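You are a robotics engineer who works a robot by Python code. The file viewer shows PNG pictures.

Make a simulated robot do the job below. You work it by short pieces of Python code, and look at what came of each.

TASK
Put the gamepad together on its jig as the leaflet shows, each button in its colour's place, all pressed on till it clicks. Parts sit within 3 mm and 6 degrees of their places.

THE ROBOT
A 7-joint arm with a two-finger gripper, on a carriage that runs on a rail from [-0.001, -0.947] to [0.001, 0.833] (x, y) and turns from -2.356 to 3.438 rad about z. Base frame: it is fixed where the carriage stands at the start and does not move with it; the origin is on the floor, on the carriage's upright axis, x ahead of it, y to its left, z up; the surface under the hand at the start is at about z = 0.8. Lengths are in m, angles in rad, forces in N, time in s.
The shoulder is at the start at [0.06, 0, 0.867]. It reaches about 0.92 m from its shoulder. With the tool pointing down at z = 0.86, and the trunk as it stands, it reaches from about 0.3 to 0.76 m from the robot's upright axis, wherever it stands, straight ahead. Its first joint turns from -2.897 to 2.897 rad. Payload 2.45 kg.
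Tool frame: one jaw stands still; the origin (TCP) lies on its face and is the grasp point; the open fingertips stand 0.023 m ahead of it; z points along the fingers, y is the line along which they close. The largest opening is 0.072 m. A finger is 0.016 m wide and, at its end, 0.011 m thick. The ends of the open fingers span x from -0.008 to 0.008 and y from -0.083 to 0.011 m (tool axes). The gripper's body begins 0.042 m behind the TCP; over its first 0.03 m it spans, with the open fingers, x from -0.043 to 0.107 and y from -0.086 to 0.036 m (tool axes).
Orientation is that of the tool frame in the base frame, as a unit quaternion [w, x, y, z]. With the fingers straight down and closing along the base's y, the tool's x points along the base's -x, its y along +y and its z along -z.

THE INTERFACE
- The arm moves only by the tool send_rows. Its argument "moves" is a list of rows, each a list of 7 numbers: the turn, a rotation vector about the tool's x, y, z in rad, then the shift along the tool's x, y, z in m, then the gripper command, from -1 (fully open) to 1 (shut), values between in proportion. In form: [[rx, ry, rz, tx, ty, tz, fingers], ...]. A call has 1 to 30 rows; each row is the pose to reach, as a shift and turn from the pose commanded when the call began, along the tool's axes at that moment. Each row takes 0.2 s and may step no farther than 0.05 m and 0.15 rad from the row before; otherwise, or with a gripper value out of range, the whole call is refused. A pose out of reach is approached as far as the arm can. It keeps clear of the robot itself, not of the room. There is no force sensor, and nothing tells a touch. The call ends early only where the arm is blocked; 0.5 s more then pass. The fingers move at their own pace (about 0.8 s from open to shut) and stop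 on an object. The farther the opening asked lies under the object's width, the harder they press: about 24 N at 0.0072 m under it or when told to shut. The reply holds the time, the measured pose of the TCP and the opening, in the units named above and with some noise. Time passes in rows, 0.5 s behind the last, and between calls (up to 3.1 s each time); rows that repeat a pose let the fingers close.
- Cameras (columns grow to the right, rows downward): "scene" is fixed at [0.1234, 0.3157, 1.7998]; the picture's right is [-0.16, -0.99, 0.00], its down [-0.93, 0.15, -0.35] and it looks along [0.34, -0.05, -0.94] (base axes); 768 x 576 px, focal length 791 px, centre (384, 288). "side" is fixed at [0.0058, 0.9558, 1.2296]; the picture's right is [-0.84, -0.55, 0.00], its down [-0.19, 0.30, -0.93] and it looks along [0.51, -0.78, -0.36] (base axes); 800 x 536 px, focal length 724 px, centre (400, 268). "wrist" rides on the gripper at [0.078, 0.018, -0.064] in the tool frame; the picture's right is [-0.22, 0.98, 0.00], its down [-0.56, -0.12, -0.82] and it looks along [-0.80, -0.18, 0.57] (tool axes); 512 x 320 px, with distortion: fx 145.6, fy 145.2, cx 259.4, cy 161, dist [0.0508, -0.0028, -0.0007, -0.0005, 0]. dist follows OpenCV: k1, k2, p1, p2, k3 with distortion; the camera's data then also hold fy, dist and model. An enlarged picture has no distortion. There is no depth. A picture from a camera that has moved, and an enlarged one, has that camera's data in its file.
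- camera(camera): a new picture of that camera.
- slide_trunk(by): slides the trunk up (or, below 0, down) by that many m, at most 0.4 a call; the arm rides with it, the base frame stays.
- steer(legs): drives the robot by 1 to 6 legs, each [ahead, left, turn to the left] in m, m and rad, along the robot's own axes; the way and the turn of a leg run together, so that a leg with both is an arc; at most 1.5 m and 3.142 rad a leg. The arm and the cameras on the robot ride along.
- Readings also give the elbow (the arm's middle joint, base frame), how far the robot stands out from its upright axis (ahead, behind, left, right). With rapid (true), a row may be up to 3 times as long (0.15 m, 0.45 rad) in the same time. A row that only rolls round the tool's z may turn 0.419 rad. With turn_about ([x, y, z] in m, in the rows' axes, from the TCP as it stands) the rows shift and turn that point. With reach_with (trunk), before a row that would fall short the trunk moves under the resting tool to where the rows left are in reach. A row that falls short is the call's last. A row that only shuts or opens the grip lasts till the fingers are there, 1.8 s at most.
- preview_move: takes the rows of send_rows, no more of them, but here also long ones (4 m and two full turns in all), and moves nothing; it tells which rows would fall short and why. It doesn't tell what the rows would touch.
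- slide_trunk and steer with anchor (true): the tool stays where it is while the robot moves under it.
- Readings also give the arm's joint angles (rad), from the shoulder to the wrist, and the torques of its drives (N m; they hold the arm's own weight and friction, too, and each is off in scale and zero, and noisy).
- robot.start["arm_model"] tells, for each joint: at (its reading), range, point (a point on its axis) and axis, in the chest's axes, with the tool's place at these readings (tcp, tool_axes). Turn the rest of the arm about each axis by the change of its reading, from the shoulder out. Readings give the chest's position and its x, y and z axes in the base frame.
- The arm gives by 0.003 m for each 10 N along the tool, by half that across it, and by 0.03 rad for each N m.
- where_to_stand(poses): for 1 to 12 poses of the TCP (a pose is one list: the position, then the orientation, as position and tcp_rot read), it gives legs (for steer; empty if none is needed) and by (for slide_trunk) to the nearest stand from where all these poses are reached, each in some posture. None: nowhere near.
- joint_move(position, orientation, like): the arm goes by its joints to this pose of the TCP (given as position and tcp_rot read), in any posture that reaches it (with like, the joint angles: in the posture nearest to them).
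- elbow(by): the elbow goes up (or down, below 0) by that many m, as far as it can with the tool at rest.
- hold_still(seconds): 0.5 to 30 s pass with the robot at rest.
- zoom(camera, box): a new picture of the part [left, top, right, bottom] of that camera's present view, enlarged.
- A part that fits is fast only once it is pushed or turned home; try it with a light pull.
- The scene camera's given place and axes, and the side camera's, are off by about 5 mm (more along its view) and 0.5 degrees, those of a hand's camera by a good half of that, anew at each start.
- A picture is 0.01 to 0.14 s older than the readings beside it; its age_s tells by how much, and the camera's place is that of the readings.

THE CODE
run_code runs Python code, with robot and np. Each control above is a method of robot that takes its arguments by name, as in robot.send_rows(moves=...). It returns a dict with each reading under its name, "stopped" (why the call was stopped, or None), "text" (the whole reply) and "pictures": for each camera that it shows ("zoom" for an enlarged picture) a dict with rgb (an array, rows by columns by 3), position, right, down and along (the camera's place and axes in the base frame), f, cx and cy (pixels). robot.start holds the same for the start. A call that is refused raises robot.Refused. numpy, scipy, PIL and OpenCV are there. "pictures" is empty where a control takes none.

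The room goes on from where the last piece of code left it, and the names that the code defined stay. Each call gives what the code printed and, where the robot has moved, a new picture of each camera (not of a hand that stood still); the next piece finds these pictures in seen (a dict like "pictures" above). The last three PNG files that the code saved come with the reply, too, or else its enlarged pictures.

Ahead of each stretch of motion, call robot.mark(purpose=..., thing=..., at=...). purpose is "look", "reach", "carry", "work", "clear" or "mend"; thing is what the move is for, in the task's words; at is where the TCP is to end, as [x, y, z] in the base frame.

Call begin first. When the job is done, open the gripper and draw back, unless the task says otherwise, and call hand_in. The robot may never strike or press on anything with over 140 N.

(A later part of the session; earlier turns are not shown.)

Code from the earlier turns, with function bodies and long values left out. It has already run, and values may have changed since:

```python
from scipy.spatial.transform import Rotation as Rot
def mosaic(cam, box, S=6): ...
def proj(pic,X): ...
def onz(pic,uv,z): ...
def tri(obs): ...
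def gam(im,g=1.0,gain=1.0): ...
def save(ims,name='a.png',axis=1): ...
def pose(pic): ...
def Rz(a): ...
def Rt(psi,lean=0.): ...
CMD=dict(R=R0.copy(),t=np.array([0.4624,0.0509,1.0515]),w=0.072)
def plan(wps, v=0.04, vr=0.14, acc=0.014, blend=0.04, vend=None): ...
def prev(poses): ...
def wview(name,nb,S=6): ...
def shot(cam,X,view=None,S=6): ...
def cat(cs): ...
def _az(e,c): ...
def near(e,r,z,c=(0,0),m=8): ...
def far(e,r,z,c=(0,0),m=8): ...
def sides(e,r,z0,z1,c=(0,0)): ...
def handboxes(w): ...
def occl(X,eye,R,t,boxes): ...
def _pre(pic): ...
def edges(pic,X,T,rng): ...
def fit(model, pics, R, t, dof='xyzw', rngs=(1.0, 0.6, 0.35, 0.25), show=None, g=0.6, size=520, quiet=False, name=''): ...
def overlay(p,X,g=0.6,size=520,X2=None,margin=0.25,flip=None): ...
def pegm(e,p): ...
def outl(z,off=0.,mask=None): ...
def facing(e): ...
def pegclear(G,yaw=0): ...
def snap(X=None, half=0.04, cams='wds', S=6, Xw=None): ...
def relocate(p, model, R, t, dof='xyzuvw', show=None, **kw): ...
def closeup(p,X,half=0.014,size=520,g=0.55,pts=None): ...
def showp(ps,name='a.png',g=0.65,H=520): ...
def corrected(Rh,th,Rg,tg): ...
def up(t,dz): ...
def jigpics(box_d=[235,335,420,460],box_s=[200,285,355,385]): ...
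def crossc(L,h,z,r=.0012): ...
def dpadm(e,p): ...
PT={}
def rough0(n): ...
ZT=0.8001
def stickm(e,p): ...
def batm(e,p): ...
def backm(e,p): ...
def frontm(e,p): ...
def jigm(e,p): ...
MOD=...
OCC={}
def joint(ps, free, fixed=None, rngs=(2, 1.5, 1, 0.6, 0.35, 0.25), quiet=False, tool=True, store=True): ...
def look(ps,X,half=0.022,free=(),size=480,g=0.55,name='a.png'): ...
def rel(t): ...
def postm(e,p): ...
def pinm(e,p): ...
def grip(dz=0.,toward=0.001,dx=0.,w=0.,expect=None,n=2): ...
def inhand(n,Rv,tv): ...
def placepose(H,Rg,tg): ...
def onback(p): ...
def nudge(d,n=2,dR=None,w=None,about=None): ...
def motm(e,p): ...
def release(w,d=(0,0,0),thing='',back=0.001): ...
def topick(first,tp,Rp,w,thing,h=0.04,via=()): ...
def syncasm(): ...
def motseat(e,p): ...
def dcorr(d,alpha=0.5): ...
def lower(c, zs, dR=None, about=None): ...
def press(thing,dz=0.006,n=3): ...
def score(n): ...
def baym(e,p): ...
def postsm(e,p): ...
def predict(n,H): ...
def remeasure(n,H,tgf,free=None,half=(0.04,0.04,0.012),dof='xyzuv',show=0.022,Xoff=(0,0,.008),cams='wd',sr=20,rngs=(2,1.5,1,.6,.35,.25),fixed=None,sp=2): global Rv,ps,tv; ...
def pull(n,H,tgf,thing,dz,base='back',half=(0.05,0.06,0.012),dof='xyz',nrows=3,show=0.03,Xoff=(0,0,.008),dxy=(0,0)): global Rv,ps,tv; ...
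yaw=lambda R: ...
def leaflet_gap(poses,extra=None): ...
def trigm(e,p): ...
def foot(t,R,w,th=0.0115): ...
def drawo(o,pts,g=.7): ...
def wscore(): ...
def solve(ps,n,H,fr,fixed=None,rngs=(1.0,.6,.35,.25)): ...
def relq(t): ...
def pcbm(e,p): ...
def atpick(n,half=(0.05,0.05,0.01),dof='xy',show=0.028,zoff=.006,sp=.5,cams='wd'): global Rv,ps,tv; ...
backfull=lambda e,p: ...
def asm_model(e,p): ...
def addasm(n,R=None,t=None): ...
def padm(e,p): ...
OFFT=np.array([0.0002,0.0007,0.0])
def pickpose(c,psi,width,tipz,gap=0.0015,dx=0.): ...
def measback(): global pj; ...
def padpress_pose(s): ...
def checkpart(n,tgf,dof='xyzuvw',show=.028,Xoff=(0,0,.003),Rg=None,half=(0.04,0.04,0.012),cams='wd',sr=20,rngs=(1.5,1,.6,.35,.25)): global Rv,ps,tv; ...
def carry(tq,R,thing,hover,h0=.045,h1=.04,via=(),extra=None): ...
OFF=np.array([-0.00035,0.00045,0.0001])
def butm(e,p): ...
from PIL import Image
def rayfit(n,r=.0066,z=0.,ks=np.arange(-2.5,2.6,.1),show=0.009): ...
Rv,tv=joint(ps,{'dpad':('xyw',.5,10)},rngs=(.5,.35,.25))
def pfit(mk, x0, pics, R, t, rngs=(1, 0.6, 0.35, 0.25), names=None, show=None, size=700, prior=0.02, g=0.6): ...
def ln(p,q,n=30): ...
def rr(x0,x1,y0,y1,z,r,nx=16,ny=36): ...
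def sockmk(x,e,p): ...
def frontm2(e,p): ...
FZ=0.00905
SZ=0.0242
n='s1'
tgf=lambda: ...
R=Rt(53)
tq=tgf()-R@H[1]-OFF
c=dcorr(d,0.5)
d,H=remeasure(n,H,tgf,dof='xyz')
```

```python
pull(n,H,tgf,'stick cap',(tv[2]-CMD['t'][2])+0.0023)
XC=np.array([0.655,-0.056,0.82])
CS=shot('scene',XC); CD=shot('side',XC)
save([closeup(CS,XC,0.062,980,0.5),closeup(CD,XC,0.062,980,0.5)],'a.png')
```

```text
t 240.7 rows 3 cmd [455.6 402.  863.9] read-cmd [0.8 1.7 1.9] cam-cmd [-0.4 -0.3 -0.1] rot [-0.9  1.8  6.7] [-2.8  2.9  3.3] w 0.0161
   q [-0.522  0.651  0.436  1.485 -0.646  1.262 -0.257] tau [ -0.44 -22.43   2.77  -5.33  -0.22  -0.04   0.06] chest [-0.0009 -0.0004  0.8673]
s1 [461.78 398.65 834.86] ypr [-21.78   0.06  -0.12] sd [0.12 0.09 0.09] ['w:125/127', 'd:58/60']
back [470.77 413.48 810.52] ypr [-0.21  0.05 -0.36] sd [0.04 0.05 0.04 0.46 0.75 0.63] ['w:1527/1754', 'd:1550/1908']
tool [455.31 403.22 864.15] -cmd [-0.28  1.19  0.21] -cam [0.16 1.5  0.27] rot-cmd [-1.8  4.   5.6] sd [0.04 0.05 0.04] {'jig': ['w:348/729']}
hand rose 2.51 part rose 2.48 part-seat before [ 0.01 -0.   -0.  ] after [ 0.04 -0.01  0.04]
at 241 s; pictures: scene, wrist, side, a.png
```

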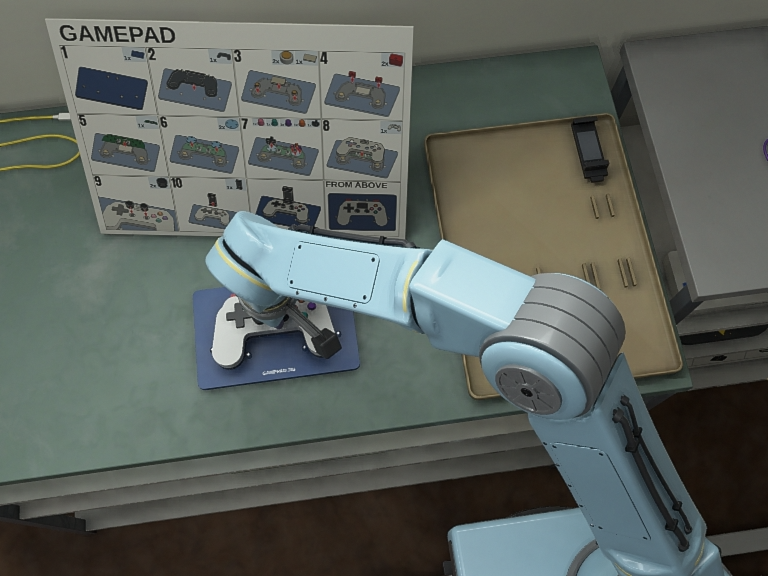

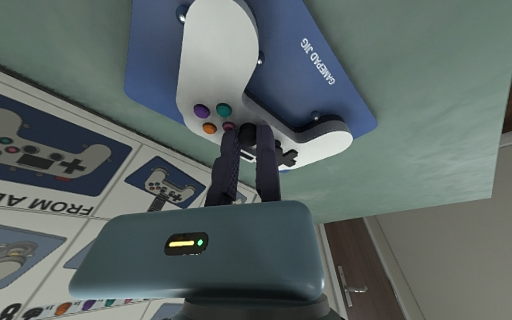

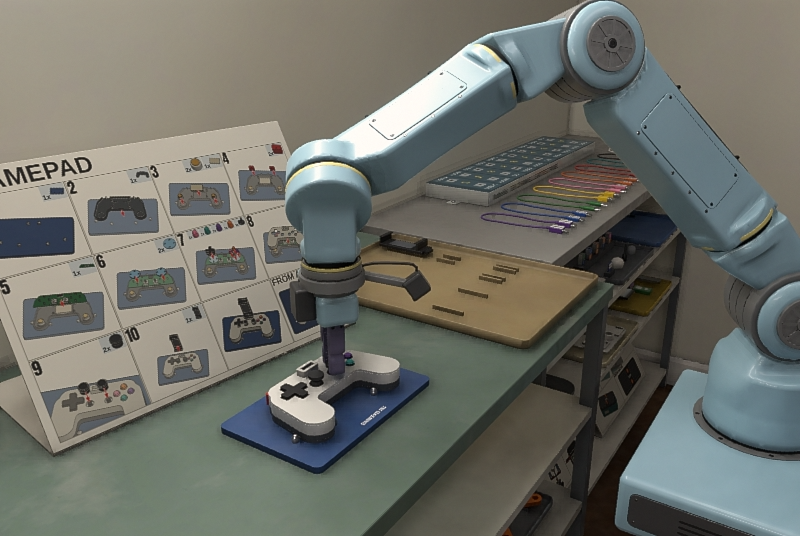

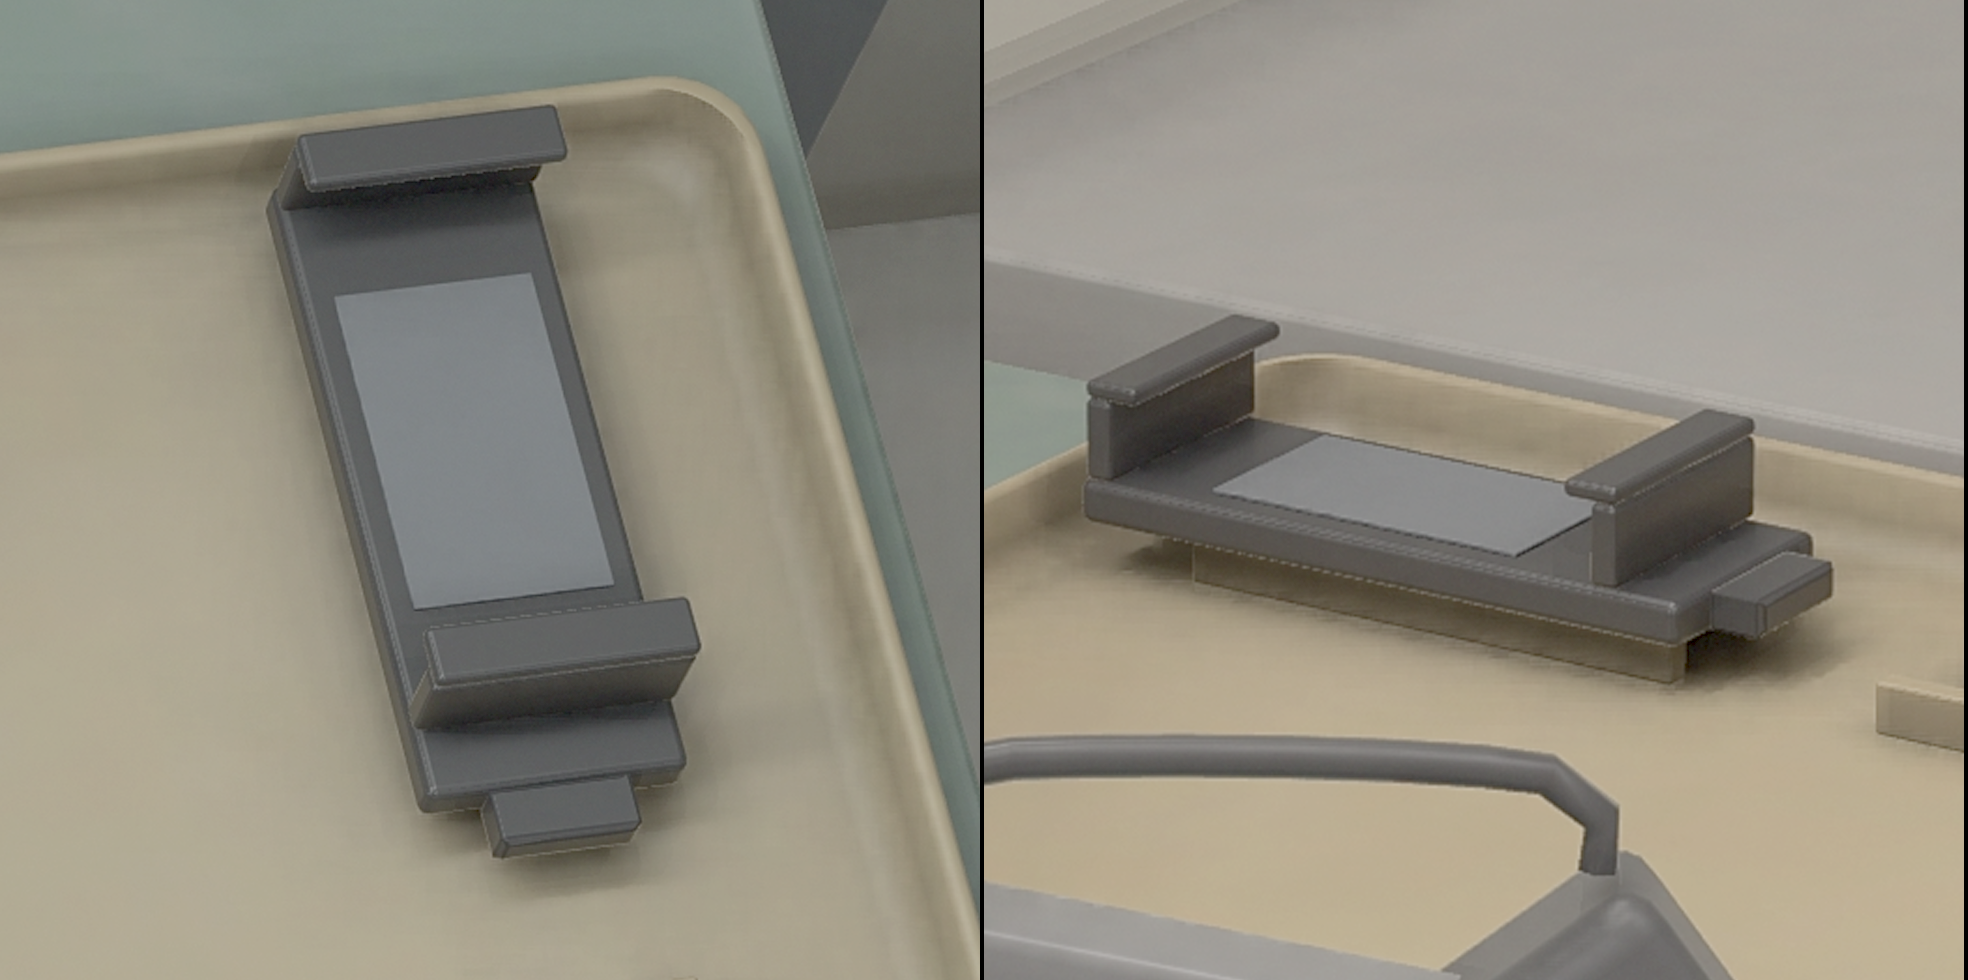

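```python
addasm('s1',np.eye(3),(-.009,-.015,SZ)); syncasm()
def cu(p,X,half,size,xy):
    u=proj(p,X); h=half*p['f']/((X-pose(p)[1])@pose(p)[0][:,2]); return u-h+(np.array(xy,float)+.5)/(size/(2*h))
pts={'pad FL':((335,296),(1214,489)),'pad FR':((531,273),(1323,435)),'pad NL':((415,607),(1516,554)),
'flip FL':((299,137),(1089,383)),'flip FR':((555,105),(1238,314)),'flip NL':((312,187),(1133,391)),'flip NR':((567,153),(1279,323)),
'nlip FL':((427,630),(1567,482)),'nlip FR':((687,597),(1709,409)),'nlip NL':((437,680),(1613,490)),'nlip NR':((700,647),(1754,420)),
'plate NL':((428,795),(1677,604)),'plate NR':((686,762),(1812,536)),'plate NLb':((422,811),(1676,642)),'tab L':((503,840),(1760,605)),'tab R':((640,822),(1831,565)),'tab Lb':((497,856),(1758,636))}
for k,(a,b) in pts.items():
    X,e=tri([(CS,cu(CS,XC,.062,980,a)),(CD,cu(CD,XC,.062,980,(b[0]-984,b[1])))]); print(k,(X*1000).round(1),(e*1000).round(2))
```

```text
Traceback (most recent call last):
  File "code158", line 9, in <module>
    X,e=tri([(CS,cu(CS,XC,.062,980,a)),(CD,cu(CD,XC,.062,980,(b[0]-984,b[1])))]); print(k,(X*1000).round(1),(e*1000).round(2))
        ~~~^^^^^^^^^^^^^^^^^^^^^^^^^^^^^^^^^^^^^^^^^^^^^^^^^^^^^^^^^^^^^^^^^^^^^
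  File "code13", line 48, in tri
    t,d=ray(pic,uv); M=np.eye(3)-np.outer(d,d); A+=M;b+=M@t
        ~~~^^^^^^^^
TypeError: 'numpy.ndarray' object is not callable
at 241 s; pictures: none, as the robot has not moved
```

```python
def ray(pic,uv):
    R,t=pose(pic); uv=np.asarray(uv,float)
    dd=np.stack([(uv[...,0]-pic['cx'])/pic['f'],(uv[...,1]-pic['cy'])/pic['f'],np.ones(uv.shape[:-1])],-1)@R.T
    return t,dd/np.linalg.norm(dd,axis=-1,keepdims=True)
for k,(a,b) in pts.items():
    X,e=tri([(CS,cu(CS,XC,.062,980,a)),(CD,cu(CD,XC,.062,980,(b[0]-984,b[1])))]); print(k,(X*1000).round(1),(e*1000).round(2))
```

```text
pad FL [686.4 -43.7 817.8] [0.07 0.07]
pad FR [686.5 -69.3 817.7] [0.1 0.1]
pad NL [640.9 -43.7 817.6] [0.08 0.08]
flip FL [702.8 -39.8 830.1] [0.05 0.05]
flip FR [702.7 -73.2 830.4] [0.27 0.27]
flip NL [695.6 -39.7 830.3] [0.24 0.24]
flip NR [695.8 -73.  830.3] [0. 0.]
nlip FL [631.1 -39.9 830.1] [0.07 0.07]
nlip FR [630.9 -73.  830.4] [0.24 0.24]
nlip NL [623.9 -39.4 830.5] [0.03 0.03]
nlip NR [624.1 -73.  830.1] [0.08 0.08]
plate NL [614.7 -39.4 817.3] [0.1 0.1]
plate NR [615.4 -73.  816.3] [0.11 0.11]
plate NLb [615.2 -40.1 812.1] [0.1 0.1]
tab L [607.8 -47.8 816.1] [0.14 0.14]
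tab R [608.  -65.4 816.1] [0.09 0.09]
tab Lb [608.  -48.  811.8] [0.06 0.06]
at 241 s; pictures: none, as the robot has not moved
```

```python
RL=Rot.from_euler('y',90,degrees=True).as_matrix()
# clip frame: origin at the tab's root, z along the clip, -x toward the jaws
def clipmk(x,e,p,all_=False):
    pa0,pa1,pw,pb, f0,f1,n0,n1,lb,lw, ta,tw,tb, a1,w,b=x
    Pt=lambda a,y,b:(-b,y,a)
    def rc(a0,a1,w,b,r,na,ny): return [ln(Pt(a0,-w+r,b),Pt(a0,w-r,b),ny),ln(Pt(a1,-w+r,b),Pt(a1,w-r,b),ny),ln(Pt(a0+r,-w,b),Pt(a1-r,-w,b),na),ln(Pt(a0+r,w,b),Pt(a1-r,w,b),na)]
    cs=rc(pa0,pa1,pw,pb,.0004,70,40)+rc(f0,f1,lw,lb,.001,10,50)+rc(n0,n1,lw,lb,.001,10,50)
    return cat(cs)
sh=[]
x0=[26,71.4,12.8,3.5, 80.5,88,8.7,16.2,16.2,16.8, -7.3,9,2.5, 88,17,3]
xc=pfit(clipmk,x0,[CS,CD],RL,np.array([.615,-.0565,.8142]),names='pa0 pa1 pw pb f0 f1 n0 n1 lb lw ta tw tb a1 w b'.split(),show=sh,size=980,g=.5,rngs=(.6,.4,.25))
save(sh,'a.png')
for j in robot.start['arm_model']['joints'] if 'joints' in robot.start['arm_model'] else [robot.start['arm_model']]: print(j)
print({k:v for k,v in robot.start['arm_model'].items() if k!='joints'})
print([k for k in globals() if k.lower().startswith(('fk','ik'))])
```

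```text
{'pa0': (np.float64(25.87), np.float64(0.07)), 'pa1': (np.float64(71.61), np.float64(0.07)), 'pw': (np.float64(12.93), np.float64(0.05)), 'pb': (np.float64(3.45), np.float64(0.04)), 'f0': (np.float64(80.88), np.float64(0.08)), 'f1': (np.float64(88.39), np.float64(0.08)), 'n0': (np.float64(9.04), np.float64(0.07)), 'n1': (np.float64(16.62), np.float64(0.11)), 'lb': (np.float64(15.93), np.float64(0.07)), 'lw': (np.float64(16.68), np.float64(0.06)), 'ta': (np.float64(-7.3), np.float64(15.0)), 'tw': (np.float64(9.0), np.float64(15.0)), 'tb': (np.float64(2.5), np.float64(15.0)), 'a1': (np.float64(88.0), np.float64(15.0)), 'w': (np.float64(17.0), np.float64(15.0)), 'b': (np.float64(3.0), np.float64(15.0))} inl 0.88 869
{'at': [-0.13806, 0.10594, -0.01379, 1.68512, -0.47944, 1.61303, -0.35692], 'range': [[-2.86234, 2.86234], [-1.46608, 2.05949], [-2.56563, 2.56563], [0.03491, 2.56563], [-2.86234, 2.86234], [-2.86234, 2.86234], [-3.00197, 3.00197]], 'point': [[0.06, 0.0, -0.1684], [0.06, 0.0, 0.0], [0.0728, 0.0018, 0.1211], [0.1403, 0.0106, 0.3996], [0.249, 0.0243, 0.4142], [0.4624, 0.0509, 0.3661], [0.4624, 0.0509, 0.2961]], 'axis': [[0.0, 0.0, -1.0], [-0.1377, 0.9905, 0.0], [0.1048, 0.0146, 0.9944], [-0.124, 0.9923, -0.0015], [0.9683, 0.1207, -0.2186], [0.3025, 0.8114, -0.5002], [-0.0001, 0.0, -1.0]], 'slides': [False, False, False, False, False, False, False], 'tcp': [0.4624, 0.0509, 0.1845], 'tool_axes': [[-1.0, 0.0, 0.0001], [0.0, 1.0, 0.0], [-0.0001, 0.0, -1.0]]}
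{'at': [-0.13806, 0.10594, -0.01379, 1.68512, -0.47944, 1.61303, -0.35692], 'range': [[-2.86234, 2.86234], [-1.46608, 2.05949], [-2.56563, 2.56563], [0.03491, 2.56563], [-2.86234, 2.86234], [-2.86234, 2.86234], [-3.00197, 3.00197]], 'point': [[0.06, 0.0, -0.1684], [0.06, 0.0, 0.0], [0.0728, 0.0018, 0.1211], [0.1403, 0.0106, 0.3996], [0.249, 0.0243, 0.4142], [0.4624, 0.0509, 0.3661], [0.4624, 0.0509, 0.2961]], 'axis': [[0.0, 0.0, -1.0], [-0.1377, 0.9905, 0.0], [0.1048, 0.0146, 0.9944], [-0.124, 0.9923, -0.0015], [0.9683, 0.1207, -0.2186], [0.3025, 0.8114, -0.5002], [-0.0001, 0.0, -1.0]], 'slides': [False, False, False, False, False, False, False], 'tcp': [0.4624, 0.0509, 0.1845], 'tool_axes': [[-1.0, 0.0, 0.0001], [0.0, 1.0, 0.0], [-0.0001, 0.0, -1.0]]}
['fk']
at 241 s; pictures: a.png
```

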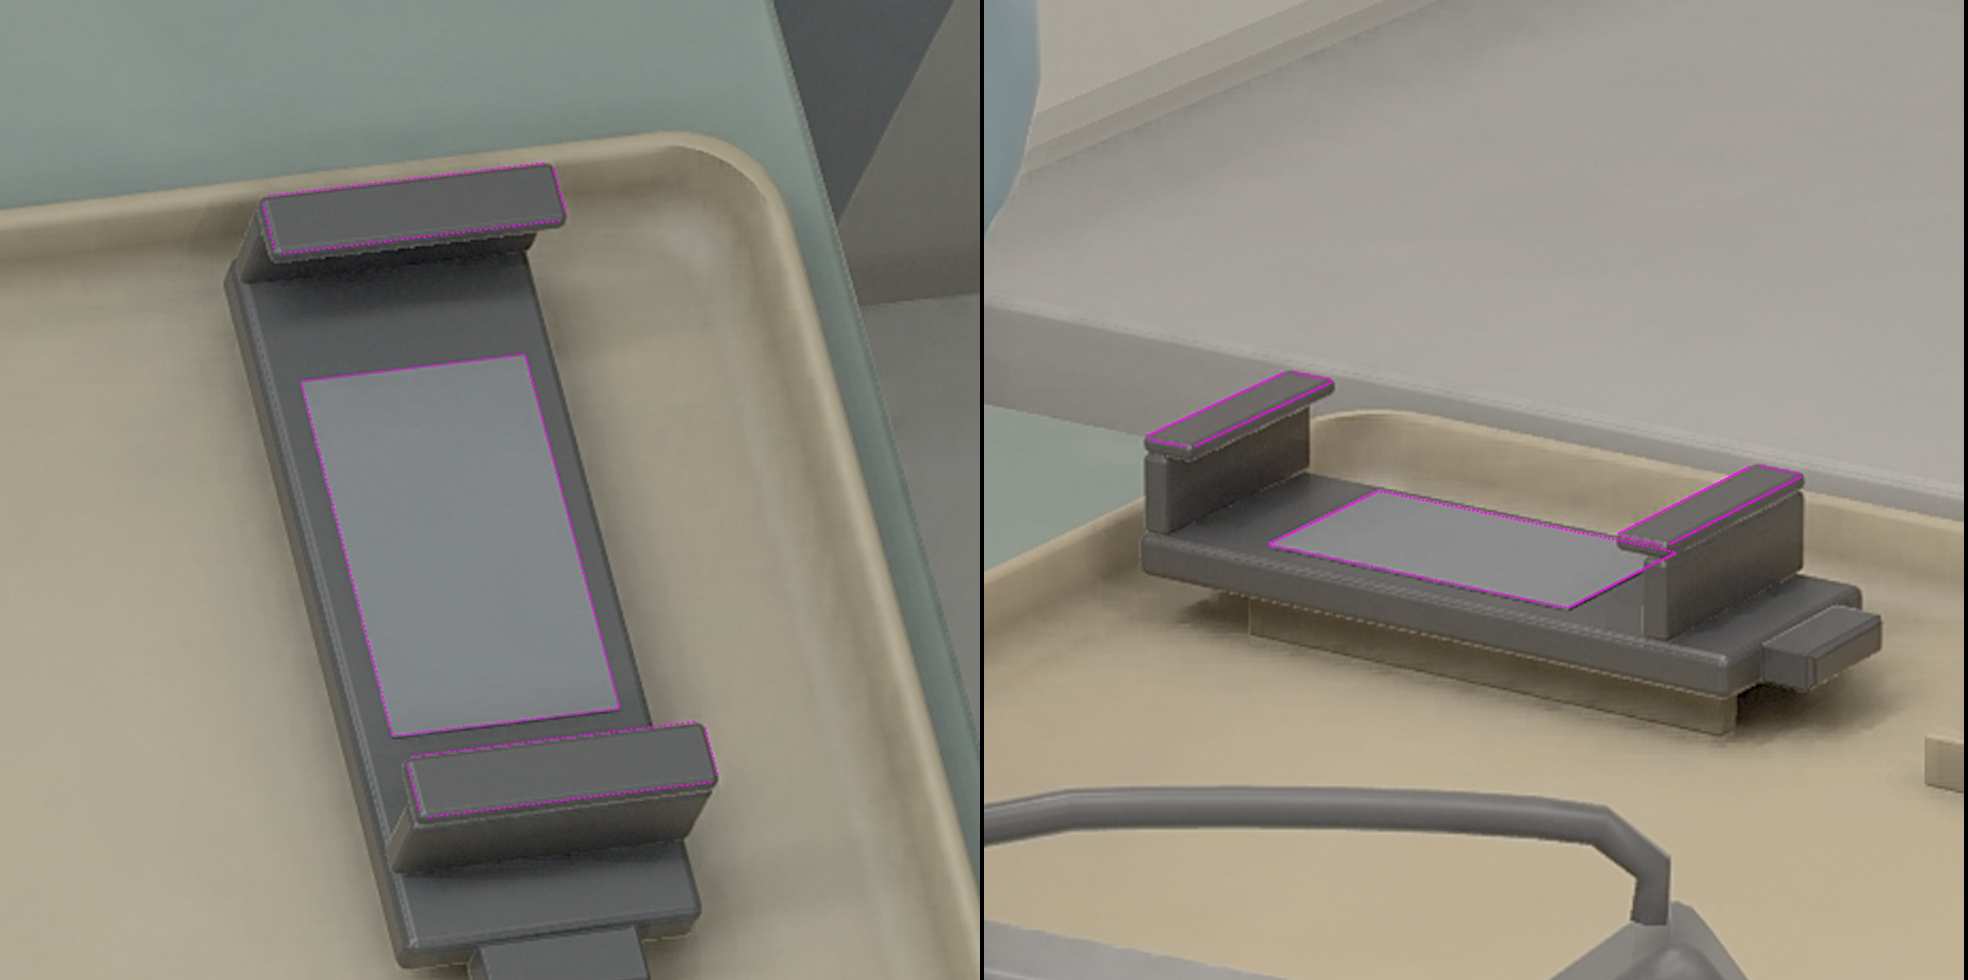

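```python
def boxsil(lo,hi,r,e,step=None,ns=None):
    lo=np.array(lo,float);hi=np.array(hi,float); out=[]
    for ax in range(3):
        i,j=[k for k in range(3) if k!=ax]
        for si in(0,1):
            for sj in(0,1):
                ci=(hi[i]-r) if si else (lo[i]+r); cj=(hi[j]-r) if sj else (lo[j]+r)
                v=np.array([e[i]-ci,e[j]-cj]); v/=np.linalg.norm(v); sg=np.array([2*si-1,2*sj-1])
                nn=np.array([-v[1],v[0]]); nn=nn if (nn*sg).sum()>0 else -nn
                if (nn*sg).min()<0: continue
                p=np.zeros(3);q=np.zeros(3); p[[i,j]]=q[[i,j]]=np.array([ci,cj])+r*nn; p[ax]=lo[ax]+r; q[ax]=hi[ax]-r
                out.append(ln(p,q,ns[ax]))
    return out
CN='pa0 pa1 pw pb L w hb f0 n0 n1 lb ta tw tb cy'.split()
def clipboxes(x):
    pa0,pa1,pw,pb,L,w,hb,f0,n0,n1,lb,ta,tw,tb,cy=x
    B=lambda a0,a1,w,b0,b1:((-b1,cy-w,a0),(-b0,cy+w,a1))
    return [(B(0,L,w,-hb,hb),.001,(8,50,150)),(B(L-.004,L,w,hb,lb-.002),.0008,(16,50,4)),(B(f0,L,w,lb-.002,lb),.0008,(2,50,10)),
            (B(n0,n0+.004,w,hb,lb-.002),.0008,(16,50,4)),(B(n0,n1,w,lb-.002,lb),.0008,(2,50,10)),(B(ta,.0005,tw,-tb,tb),.0005,(8,34,14))]
def clipraw(x,e):
    pa0,pa1,pw,pb=x[:4]; cy=x[-1]; Pt=lambda a,y,b:(-b,cy+y,a); r=.0004
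    cs=[ln(Pt(pa0,-pw+r,pb),Pt(pa0,pw-r,pb),40),ln(Pt(pa1,-pw+r,pb),Pt(pa1,pw-r,pb),40),ln(Pt(pa0+r,-pw,pb),Pt(pa1-r,-pw,pb),70),ln(Pt(pa0+r,pw,pb),Pt(pa1-r,pw,pb),70)]
    for (lo,hi),r,ns in clipboxes(x): cs+=boxsil(lo,hi,r,e,ns=ns)
    return cat(cs)
def clipocc(x): return [tuple((lo[k]+.0006,hi[k]-.0006) for k in range(3)) for (lo,hi),r,ns in clipboxes(x)]
xc0=np.array([25.9,71.6,12.93,3.45,88.5,17,3,80.7,8.9,16.8,16.1,-7.3,9,2.5,0])
def clipmk(x,e,p):
    P,T=clipraw(x,e); P0,_=clipraw(xc0/1000,e); k=~occl(P0,e,np.eye(3),np.zeros(3),clipocc(xc0/1000)); return P[k],T[k]
sh=[]; tc0=np.array([.615,-.0565,.8142])
xc=pfit(clipmk,xc0,[CS,CD],RL,tc0,names=CN,show=sh,size=980,g=.5,rngs=(.6,.4,.25))
save(sh,'a.png')
```

```text
{'pa0': (np.float64(25.8), np.float64(0.06)), 'pa1': (np.float64(71.55), np.float64(0.07)), 'pw': (np.float64(12.94), np.float64(0.03)), 'pb': (np.float64(3.55), np.float64(0.04)), 'L': (np.float64(88.48), np.float64(0.06)), 'w': (np.float64(16.66), np.float64(0.03)), 'hb': (np.float64(3.13), np.float64(0.06)), 'f0': (np.float64(80.25), np.float64(0.08)), 'n0': (np.float64(8.77), np.float64(0.06)), 'n1': (np.float64(16.62), np.float64(0.12)), 'lb': (np.float64(16.29), np.float64(0.07)), 'ta': (np.float64(-7.48), np.float64(0.08)), 'tw': (np.float64(8.86), np.float64(0.09)), 'tb': (np.float64(2.24), np.float64(0.06)), 'cy': (np.float64(0.14), np.float64(0.02))} inl 0.79 2006
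at 241 s; pictures: a.png
```

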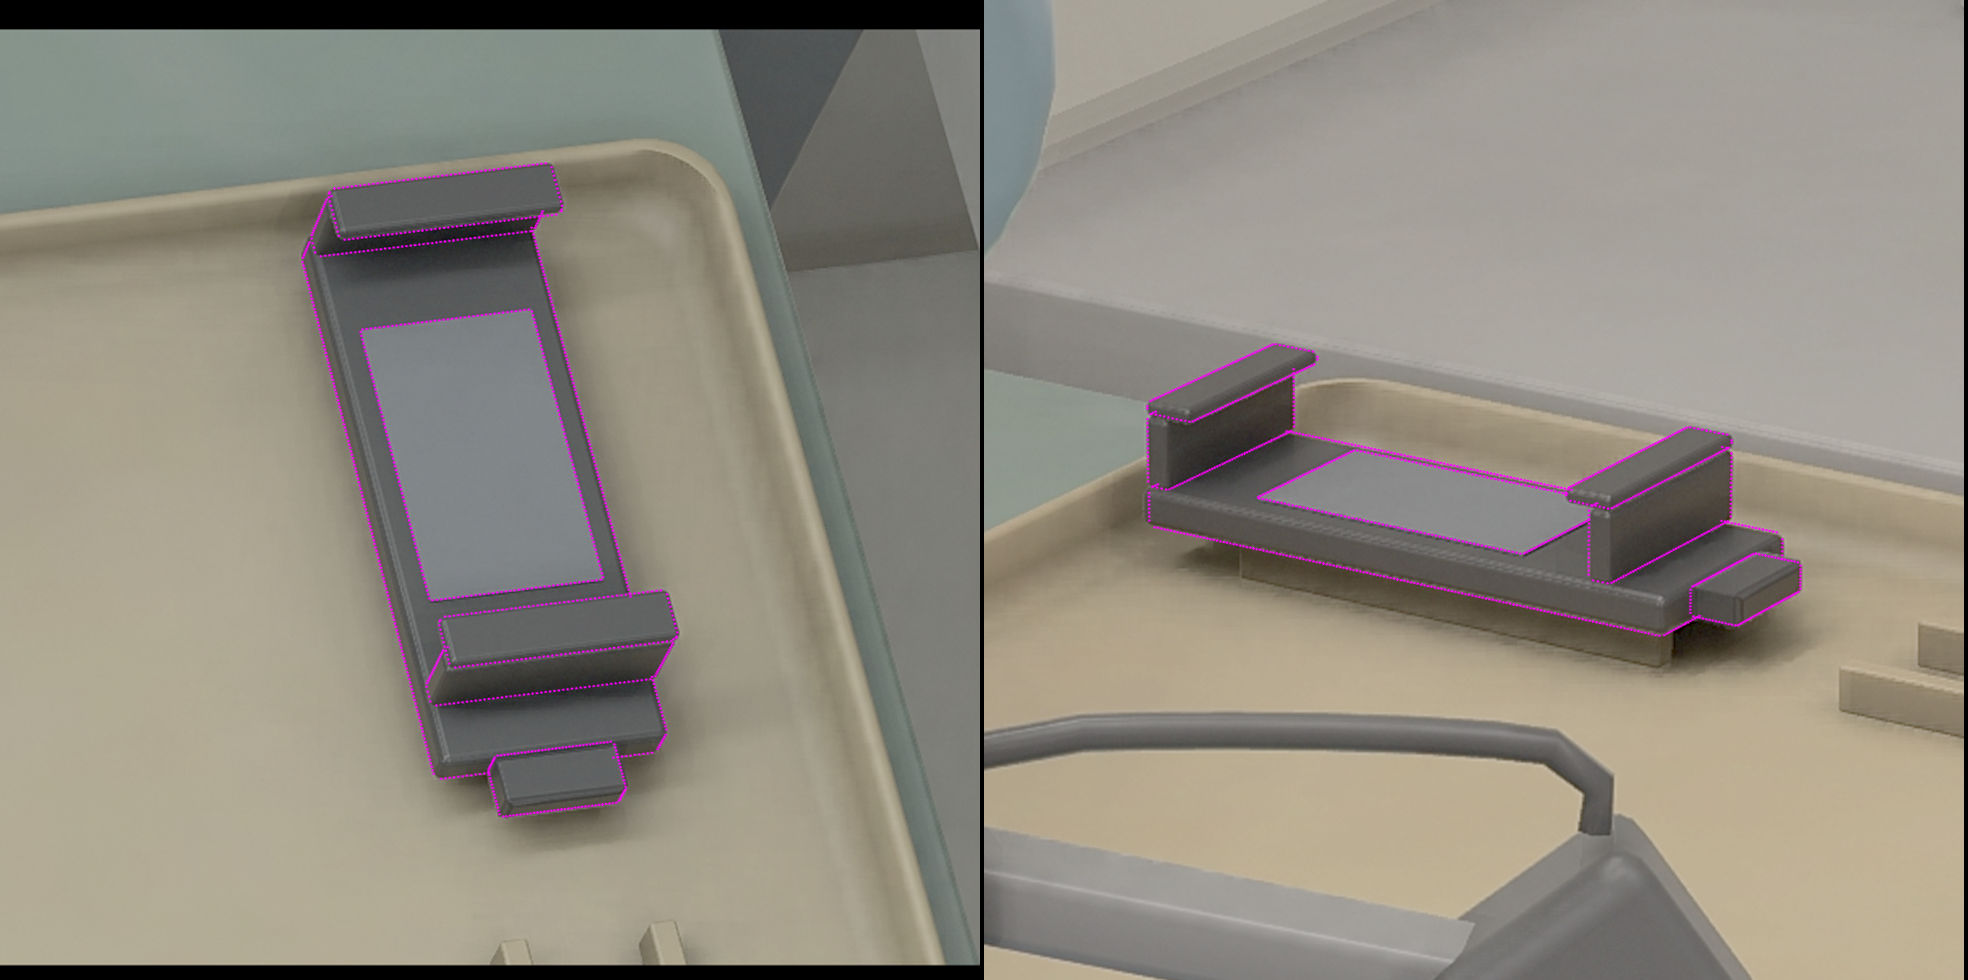

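```python
XCL=np.array([25.8,71.55,12.94,3.55,88.5,16.8,3.05,80.4,8.8,16.7,16.25,-7.45,8.9,2.35,0])/1000
OCC['clip']=clipocc(XCL)
def clipm(e,p):
    P,T=clipraw(XCL,e); k=~occl(P,e,np.eye(3),np.zeros(3),OCC['clip']); return P[k],T[k]
MOD['clip']=clipm
PT['clip']=fit(clipm,[CS,CD],RL,tc0,dof='xyzuvw',rngs=(.5,.35,.25),name='clip'); print(Rot.from_matrix(PT['clip'][0]@RL.T).as_rotvec(degrees=True))
PT['clip']=(RL,PT['clip'][1])
Ry=lambda a:Rot.from_euler('y',a,degrees=True).as_matrix()
def clipgrasp(al,a,psi=0,gap=.0025,depth=0.0165):
    # al>0: fingers point toward the robot; the plate's mid-plane lies 'depth' ahead of the TCP
    R=Ry(al)@Rt(psi); c=PT['clip'][1]+[a,0,0]
    t=c-R[:,2]*depth+R[:,1]*(.017+gap)
    Hc=(R.T@RL,R.T@(PT['clip'][1]-t)+[0,gap+.0007,0])
    return t,R,Hc
PT['back']=(Rz(-.3),np.array([470.7,412.6,808.18])/1000); syncasm()
CZ=FZ+0.02216
for al in(0,10,15,20,25,30):
    t,R,Hc=clipgrasp(al,0.072); tq,Rq=placepose(Hc,np.eye(3),onback((.016,0,CZ)))
    pp=[(up(CMD['t'],.04),CMD['R'],.02),(np.array([.5,.15,.92]),Rt(15),.04),(up(t,.05),R,.04),(t,R,.04),(up(t,.07),R,.04),(np.array([.5,.15,.95]),Ry(-45)@R,.04),(up(tq,.04),Rq,.04),(tq,Rq,.04)]
    print(al,(t*1000).round(0),R[:,2].round(2),(tq*1000).round(0),Rq[:,2].round(2),prev(pp)[:600])
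```

```text
clip t [615.07 -56.45 814.07] ypr [23.52 89.96 23.51] n [1031, 995] med 0.077 inl 0.75 sd [0.03 0.05 0.04 1.51 0.68 1.06]
[ 0.0143 -0.033   0.0133]
0 [687. -37. 831.] [ 0.  0. -1.] [471. 428. 911.] [ 1.  0. -0.] every row is in reach
10 [690. -37. 830.] [-0.17  0.   -0.98] [471. 428. 914.] [ 0.98  0.   -0.17] every row is in reach
15 [691. -37. 830.] [-0.26  0.   -0.97] [471. 428. 916.] [ 0.97  0.   -0.26] every row is in reach
20 [693. -37. 830.] [-0.34  0.   -0.94] [472. 428. 917.] [ 0.94  0.   -0.34] every row is in reach
25 [694. -37. 829.] [-0.42  0.   -0.91] [472. 428. 918.] [ 0.91  0.   -0.42] would fall short: row 5 (row 5: joint 6 at its end (1 is at the shoulder); short by 0.021 m and 0.0 rad; another posture of the arm reaches the last pose; with reach_with the robot looks for a place from which the rows are in reach)
30 [695. -37. 828.] [-0.5   0.   -0.87] [473. 428. 920.] [ 0.87  0.   -0.5 ] would fall short: row 3, 4, 5 (row 3: joint 6 at its end (1 is at the shoulder); short by 0.017 m and 0.035 rad; another posture of the arm reaches the last pose; with reach_with the robot looks for a place from which the rows are in reach)
at 241 s; pictures: scene, wrist, side
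```

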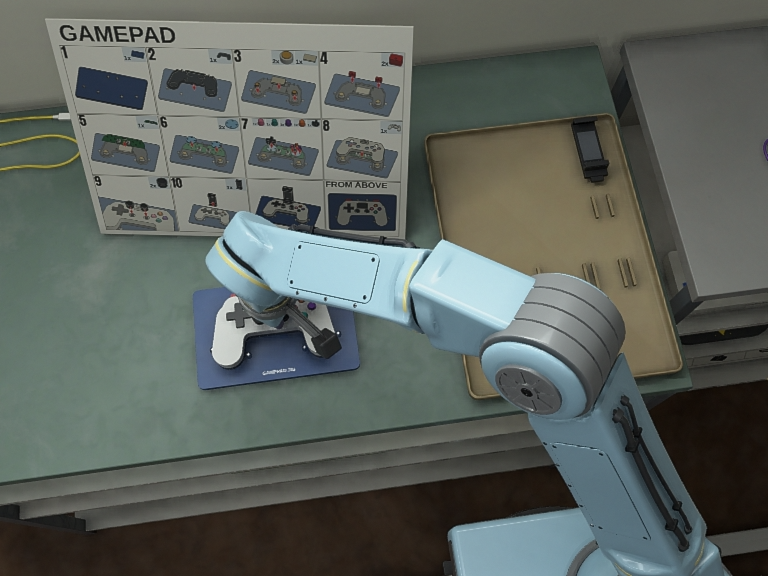

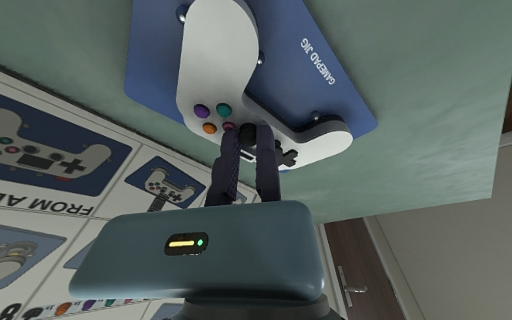

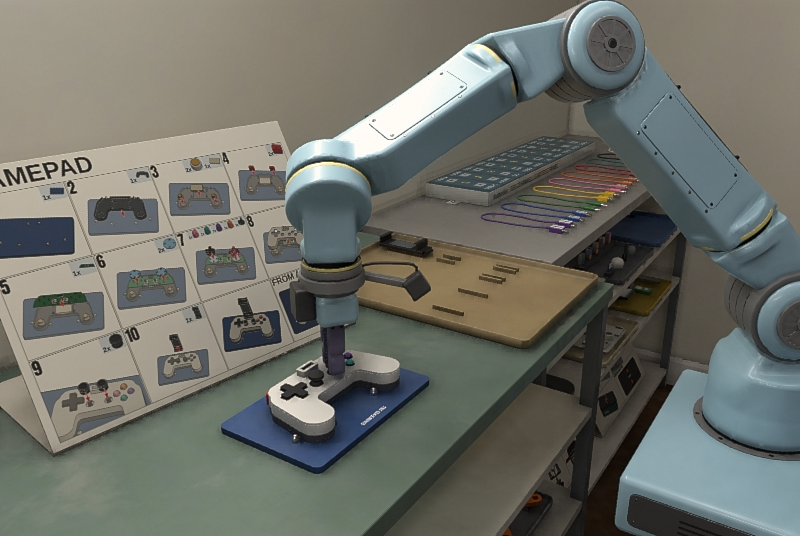

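```python
Rh,th=Rv.copy(),tv.copy()
Xc=th+Rh@[0.092,0.02,-0.075]
HS=shot('scene',Xc); HD=shot('side',Xc)
def boxlines(xs,ys,zs):
    L=[]
    for a in xs:
        for b in ys: L.append(ln((a,b,zs[0]),(a,b,zs[1]),40)[0])
    for a in xs:
        for c in zs: L.append(ln((a,ys[0],c),(a,ys[1],c),40)[0])
    for b in ys:
        for c in zs: L.append(ln((xs[0],b,c),(xs[1],b,c),40)[0])
    return np.vstack(L)
Rcam=np.array([[-0.22,0.98,0.],[-0.56,-0.12,-0.82],[-0.80,-0.18,0.57]]).T; pc=np.array([0.078,0.018,-0.064])
B=boxlines((-.017,.017),(-.017,.017),(-.036,-.002))@Rcam.T+pc
save([closeup(p,Xc,0.06,950,0.6,pts=[B@Rh.T+th,(pc@Rh.T+th)[None]]) for p in(HS,HD)],'a.png')
```

```text
at 241 s; pictures: a.png
```

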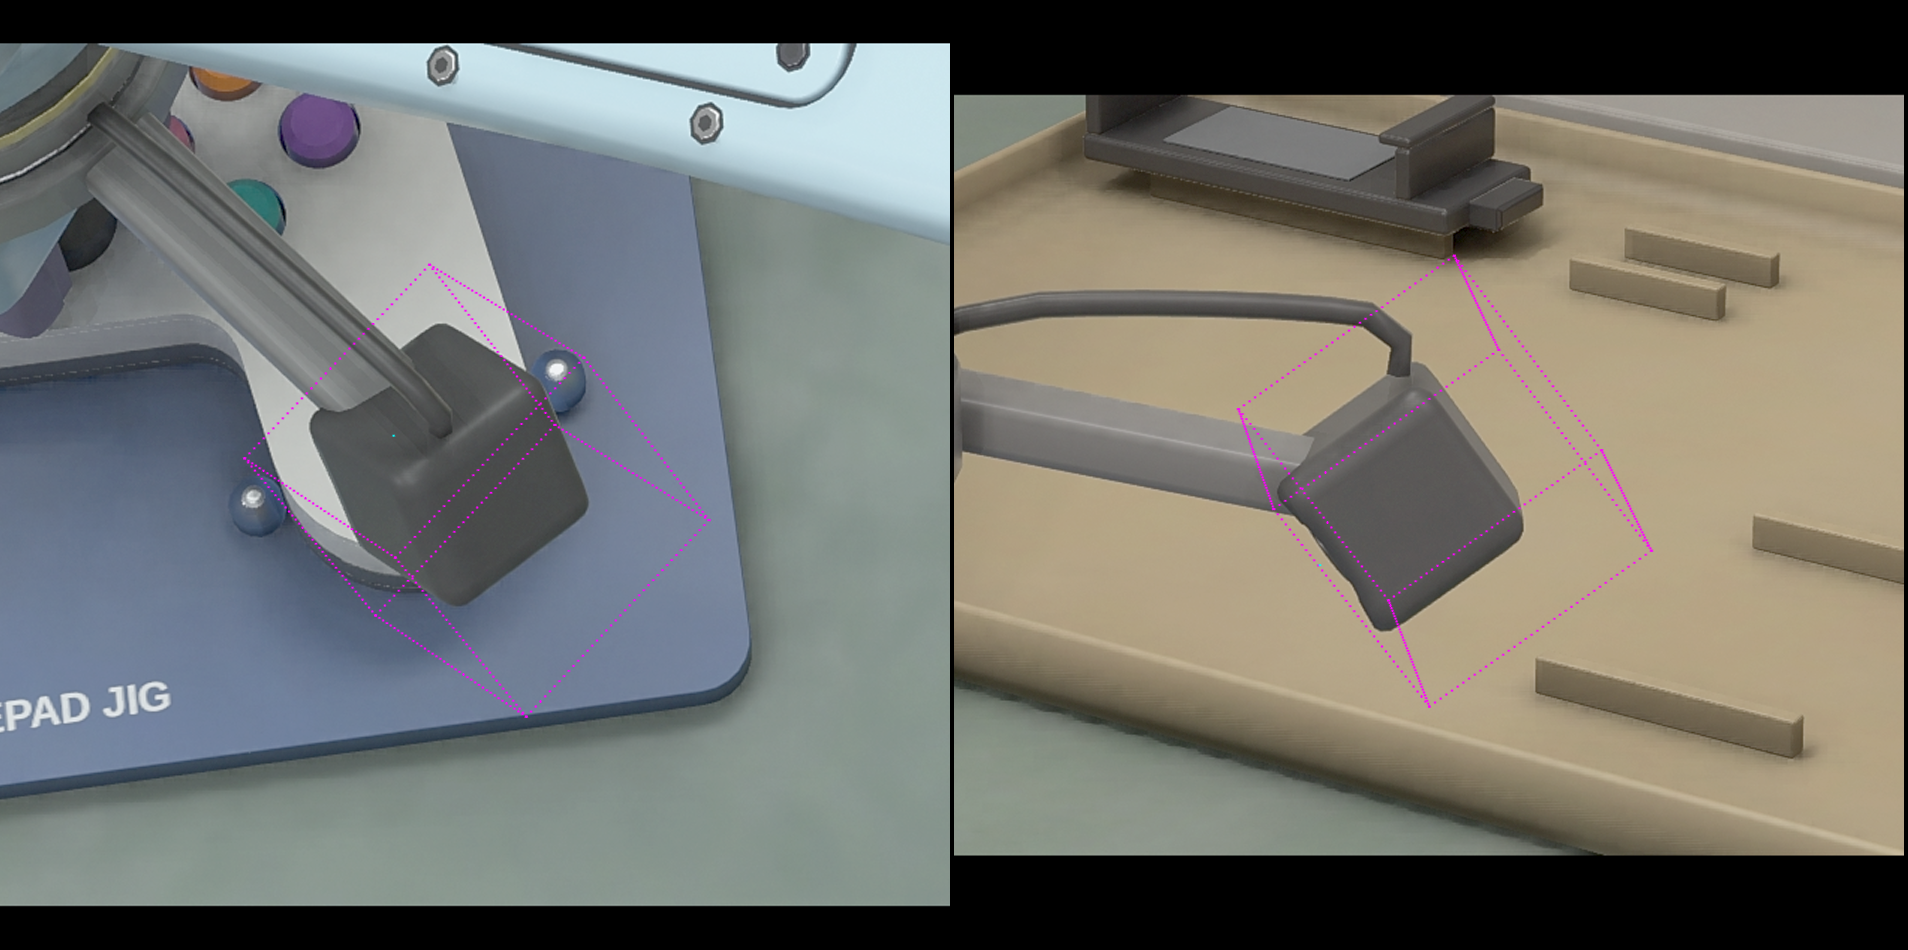

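```python
A=mosaic('scene',[560,10,768,320],S=3); Bm=mosaic('side',[330,110,710,290],S=3)
ia=gam(A['rgb'],.7); ib=gam(Bm['rgb'],.7)
im=np.zeros((max(ia.shape[0],ib.shape[0]),ia.shape[1]+ib.shape[1],3),np.uint8); im[:ia.shape[0],:ia.shape[1]]=ia; im[:ib.shape[0],ia.shape[1]:]=ib
Image.fromarray(im).save('a.png'); print(ia.shape,ib.shape)
```

```text
(930, 624, 3) (540, 1140, 3)
at 241 s; pictures: a.png
```

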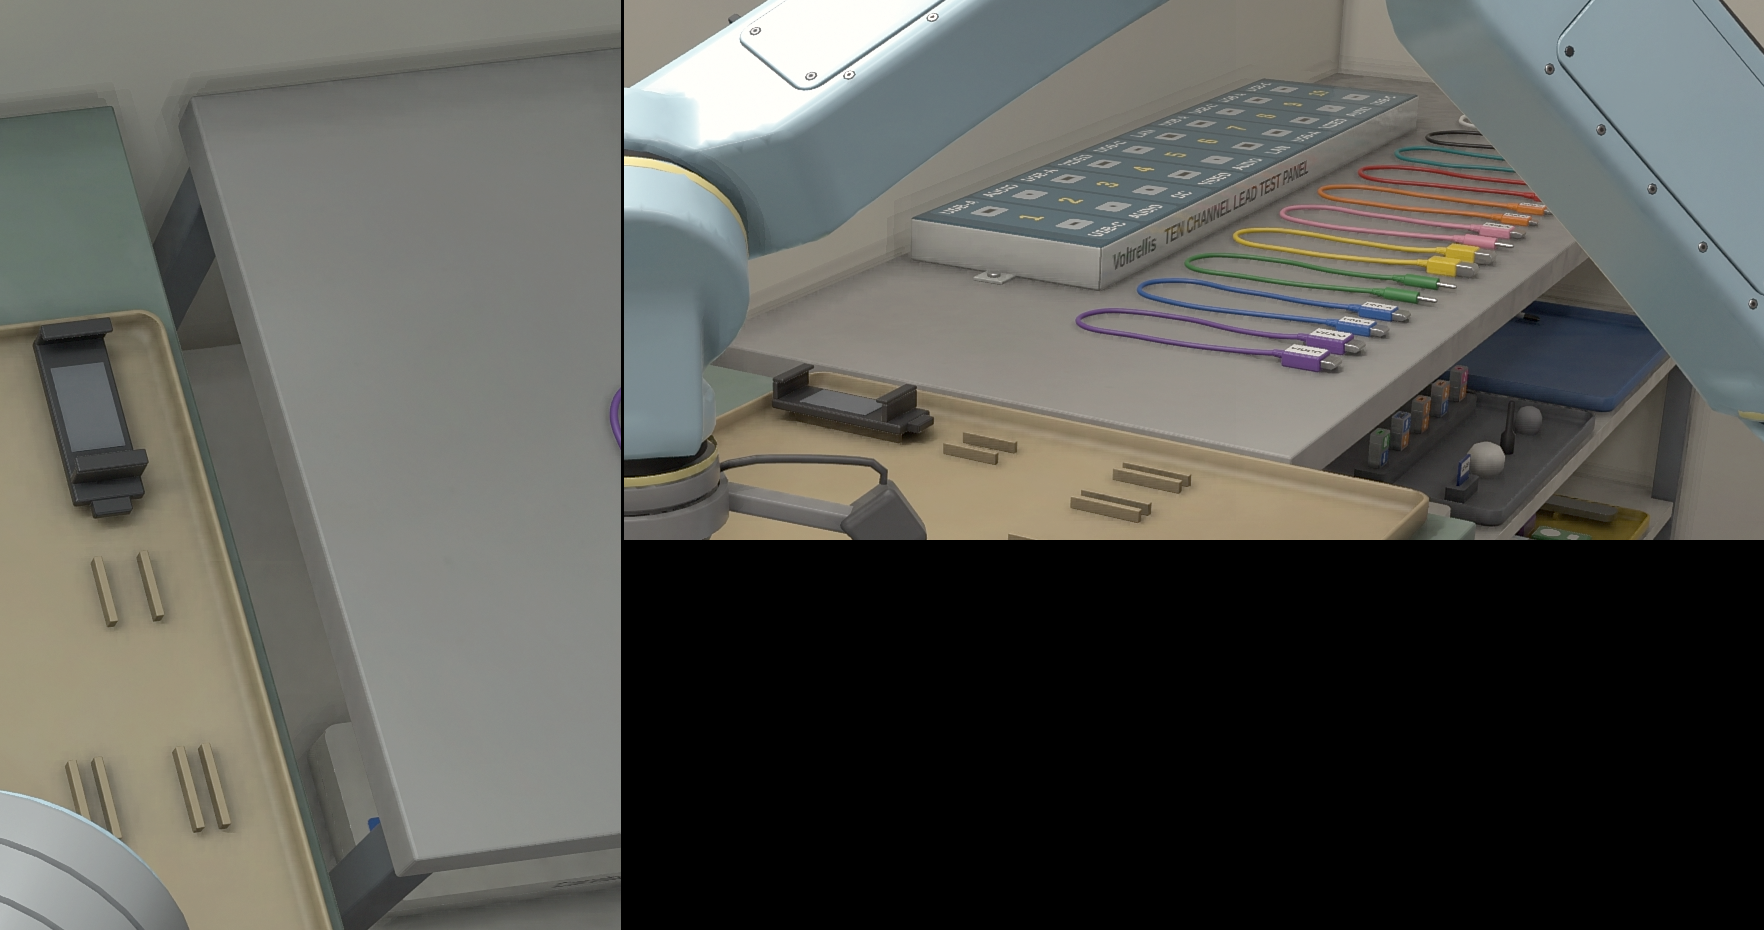

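```python
X,e=tri([(A,(413,860)),(Bm,(1289-624,459))]); print('shelf corner',X,e)
print('shelf far corner',onz(A,np.array([192.,99]),X[2]),'table far corner',onz(A,np.array([112.,107]),ZT))
```

```text
shelf corner [ 0.4257 -0.1556  0.7991] [0.0003 0.0003]
shelf far corner [ 0.8425 -0.1573  0.7991] table far corner [ 0.8425 -0.1151  0.8001]
at 241 s; pictures: none, as the robot has not moved
```

```python
tp,Rp,Hc=clipgrasp(15,0.078,depth=0.0185); tp=tp-OFFT; print(tp*1000,Hc[1]*1000)
CAMB=boxlines((-.0125,.0125),(-.0125,.0125),(-.026,0))[::8]@Rcam.T+pc
CLB=np.vstack([boxlines(*b)[::13] for b in OCC['clip']])
tq,Rq=placepose(Hc,Rz(-.3),onback((.016,0,CZ)))
def clippath(tp,Rp,tq,Rq,hover):
    Rm=Rp@Rot.from_rotvec(0.42*Rot.from_matrix(Rp.T@Rq).as_rotvec()).as_matrix()
    ps_=plan([(tp+[-.002,0,.012],None,None),(tp+[-.015,0.003,.055],None,None),(np.array([0.50,0.12,0.955]),Rm,None),(up(tq,.055),Rq,None),(up(tq,hover+.012),None,None),(up(tq,hover+.0022),None,None)],blend=[.004,.025,.09,.025,.002],vend=0.005)
    return ps_+[(up(tq,hover+z),Rq,CMD['w']) for z in(.001,0)]
sv=dict(CMD); CMD.update(t=tp,R=Rp,w=0.)
pp=clippath(tp,Rp,tq,Rq,.0135); CMD.update(sv)
ex=CLB@Hc[0].T+Hc[1]
for t,R,w in pp+[(tq,Rq,0)]:
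    a=ex@R.T+t; b=CAMB@R.T+t; print((t*1000).round(0),R[:,2].round(2),'clip low',(a[a[:,2].argmin()]*1000).round(0),'cam low',(b[b[:,2].argmin()]*1000).round(0))
print(leaflet_gap(pp,ex))
print(prev([(up(CMD['t'],.04),CMD['R'],.02),(np.array([.5,.15,.91]),Rt(20),.04),(up(tp,.05),Rp,.04),(tp,Rp,.04)]+pp+[(up(tq,-.005),Rq,0)]))
```

```text
[697.6573 -37.6515 831.9378] [ 75.3422 -16.3     38.6879]
[697. -38. 839.] [-0.26  0.   -0.97] clip low [639. -70. 818.] cam low [631.  -6. 912.]
[691. -37. 859.] [-0.26  0.   -0.97] clip low [634. -69. 838.] cam low [626.  -5. 932.]
[678. -30. 886.] [-0.24 -0.   -0.97] clip low [596. -35. 864.] cam low [610.   2. 958.]
[650.  -7. 899.] [-0.14 -0.   -0.99] clip low [563. -18. 869.] cam low [576.  25. 964.]
[621.  18. 910.] [-0.04 -0.   -1.  ] clip low [538.   7. 871.] cam low [541.  50. 967.]
[592.  42. 921.] [ 0.07 -0.   -1.  ] clip low [513.  32. 873.] cam low [501.  50. 969.]
[563.  67. 932.] [ 0.17 -0.   -0.99] clip low [490.  57. 876.] cam low [467.  74. 970.]
[537.  94. 941.] [ 0.27 -0.   -0.96] clip low [470.  83. 878.] cam low [438. 101. 969.]
[517. 124. 949.] [ 0.38 -0.   -0.93] clip low [457. 113. 880.] cam low [415. 131. 966.]
[502. 157. 956.] [ 0.48 -0.   -0.88] clip low [451. 146. 880.] cam low [399. 164. 961.]
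[493. 193. 960.] [ 0.58 -0.   -0.82] clip low [451. 183. 879.] cam low [391. 201. 953.]
[489. 232. 963.] [ 0.67 -0.   -0.75] clip low [456. 222. 877.] cam low [362. 245. 942.]
[485. 272. 966.] [ 0.75 -0.   -0.66] clip low [462. 261. 877.] cam low [362. 284. 930.]
[481. 311. 969.] [ 0.82 -0.   -0.57] clip low [469. 300. 878.] cam low [363. 323. 919.]
[477. 348. 971.] [ 0.88 -0.   -0.48] clip low [475. 337. 880.] cam low [365. 360. 909.]
[474. 379. 974.] [ 0.92 -0.   -0.4 ] clip low [481. 369. 882.] cam low [368. 392. 901.]
[471. 406. 975.] [ 0.95 -0.   -0.32] clip low [485. 396. 885.] cam low [372. 419. 895.]
[470. 425. 973.] [ 0.96 -0.01 -0.27] clip low [488. 414. 883.] cam low [374. 437. 887.]
[469. 428. 960.] [ 0.97 -0.01 -0.26] clip low [485. 404. 870.] cam low [375. 441. 873.]
[469. 428. 948.] [ 0.97 -0.01 -0.26] clip low [485. 404. 858.] cam low [375. 441. 861.]
[469. 428. 940.] [ 0.97 -0.01 -0.26] clip low [485. 404. 851.] cam low [375. 441. 853.]
[469. 428. 938.] [ 0.97 -0.01 -0.26] clip low [485. 404. 848.] cam low [375. 441. 851.]
[469. 428. 937.] [ 0.97 -0.01 -0.26] clip low [485. 404. 847.] cam low [375. 441. 849.]
[469. 428. 936.] [ 0.97 -0.01 -0.26] clip low [485. 404. 846.] cam low [375. 441. 848.]
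[469. 428. 922.] [ 0.97 -0.01 -0.26] clip low [485. 404. 832.] cam low [375. 441. 835.]
0.08726303238515454
every row is in reach
at 241 s; pictures: scene, wrist, side
```

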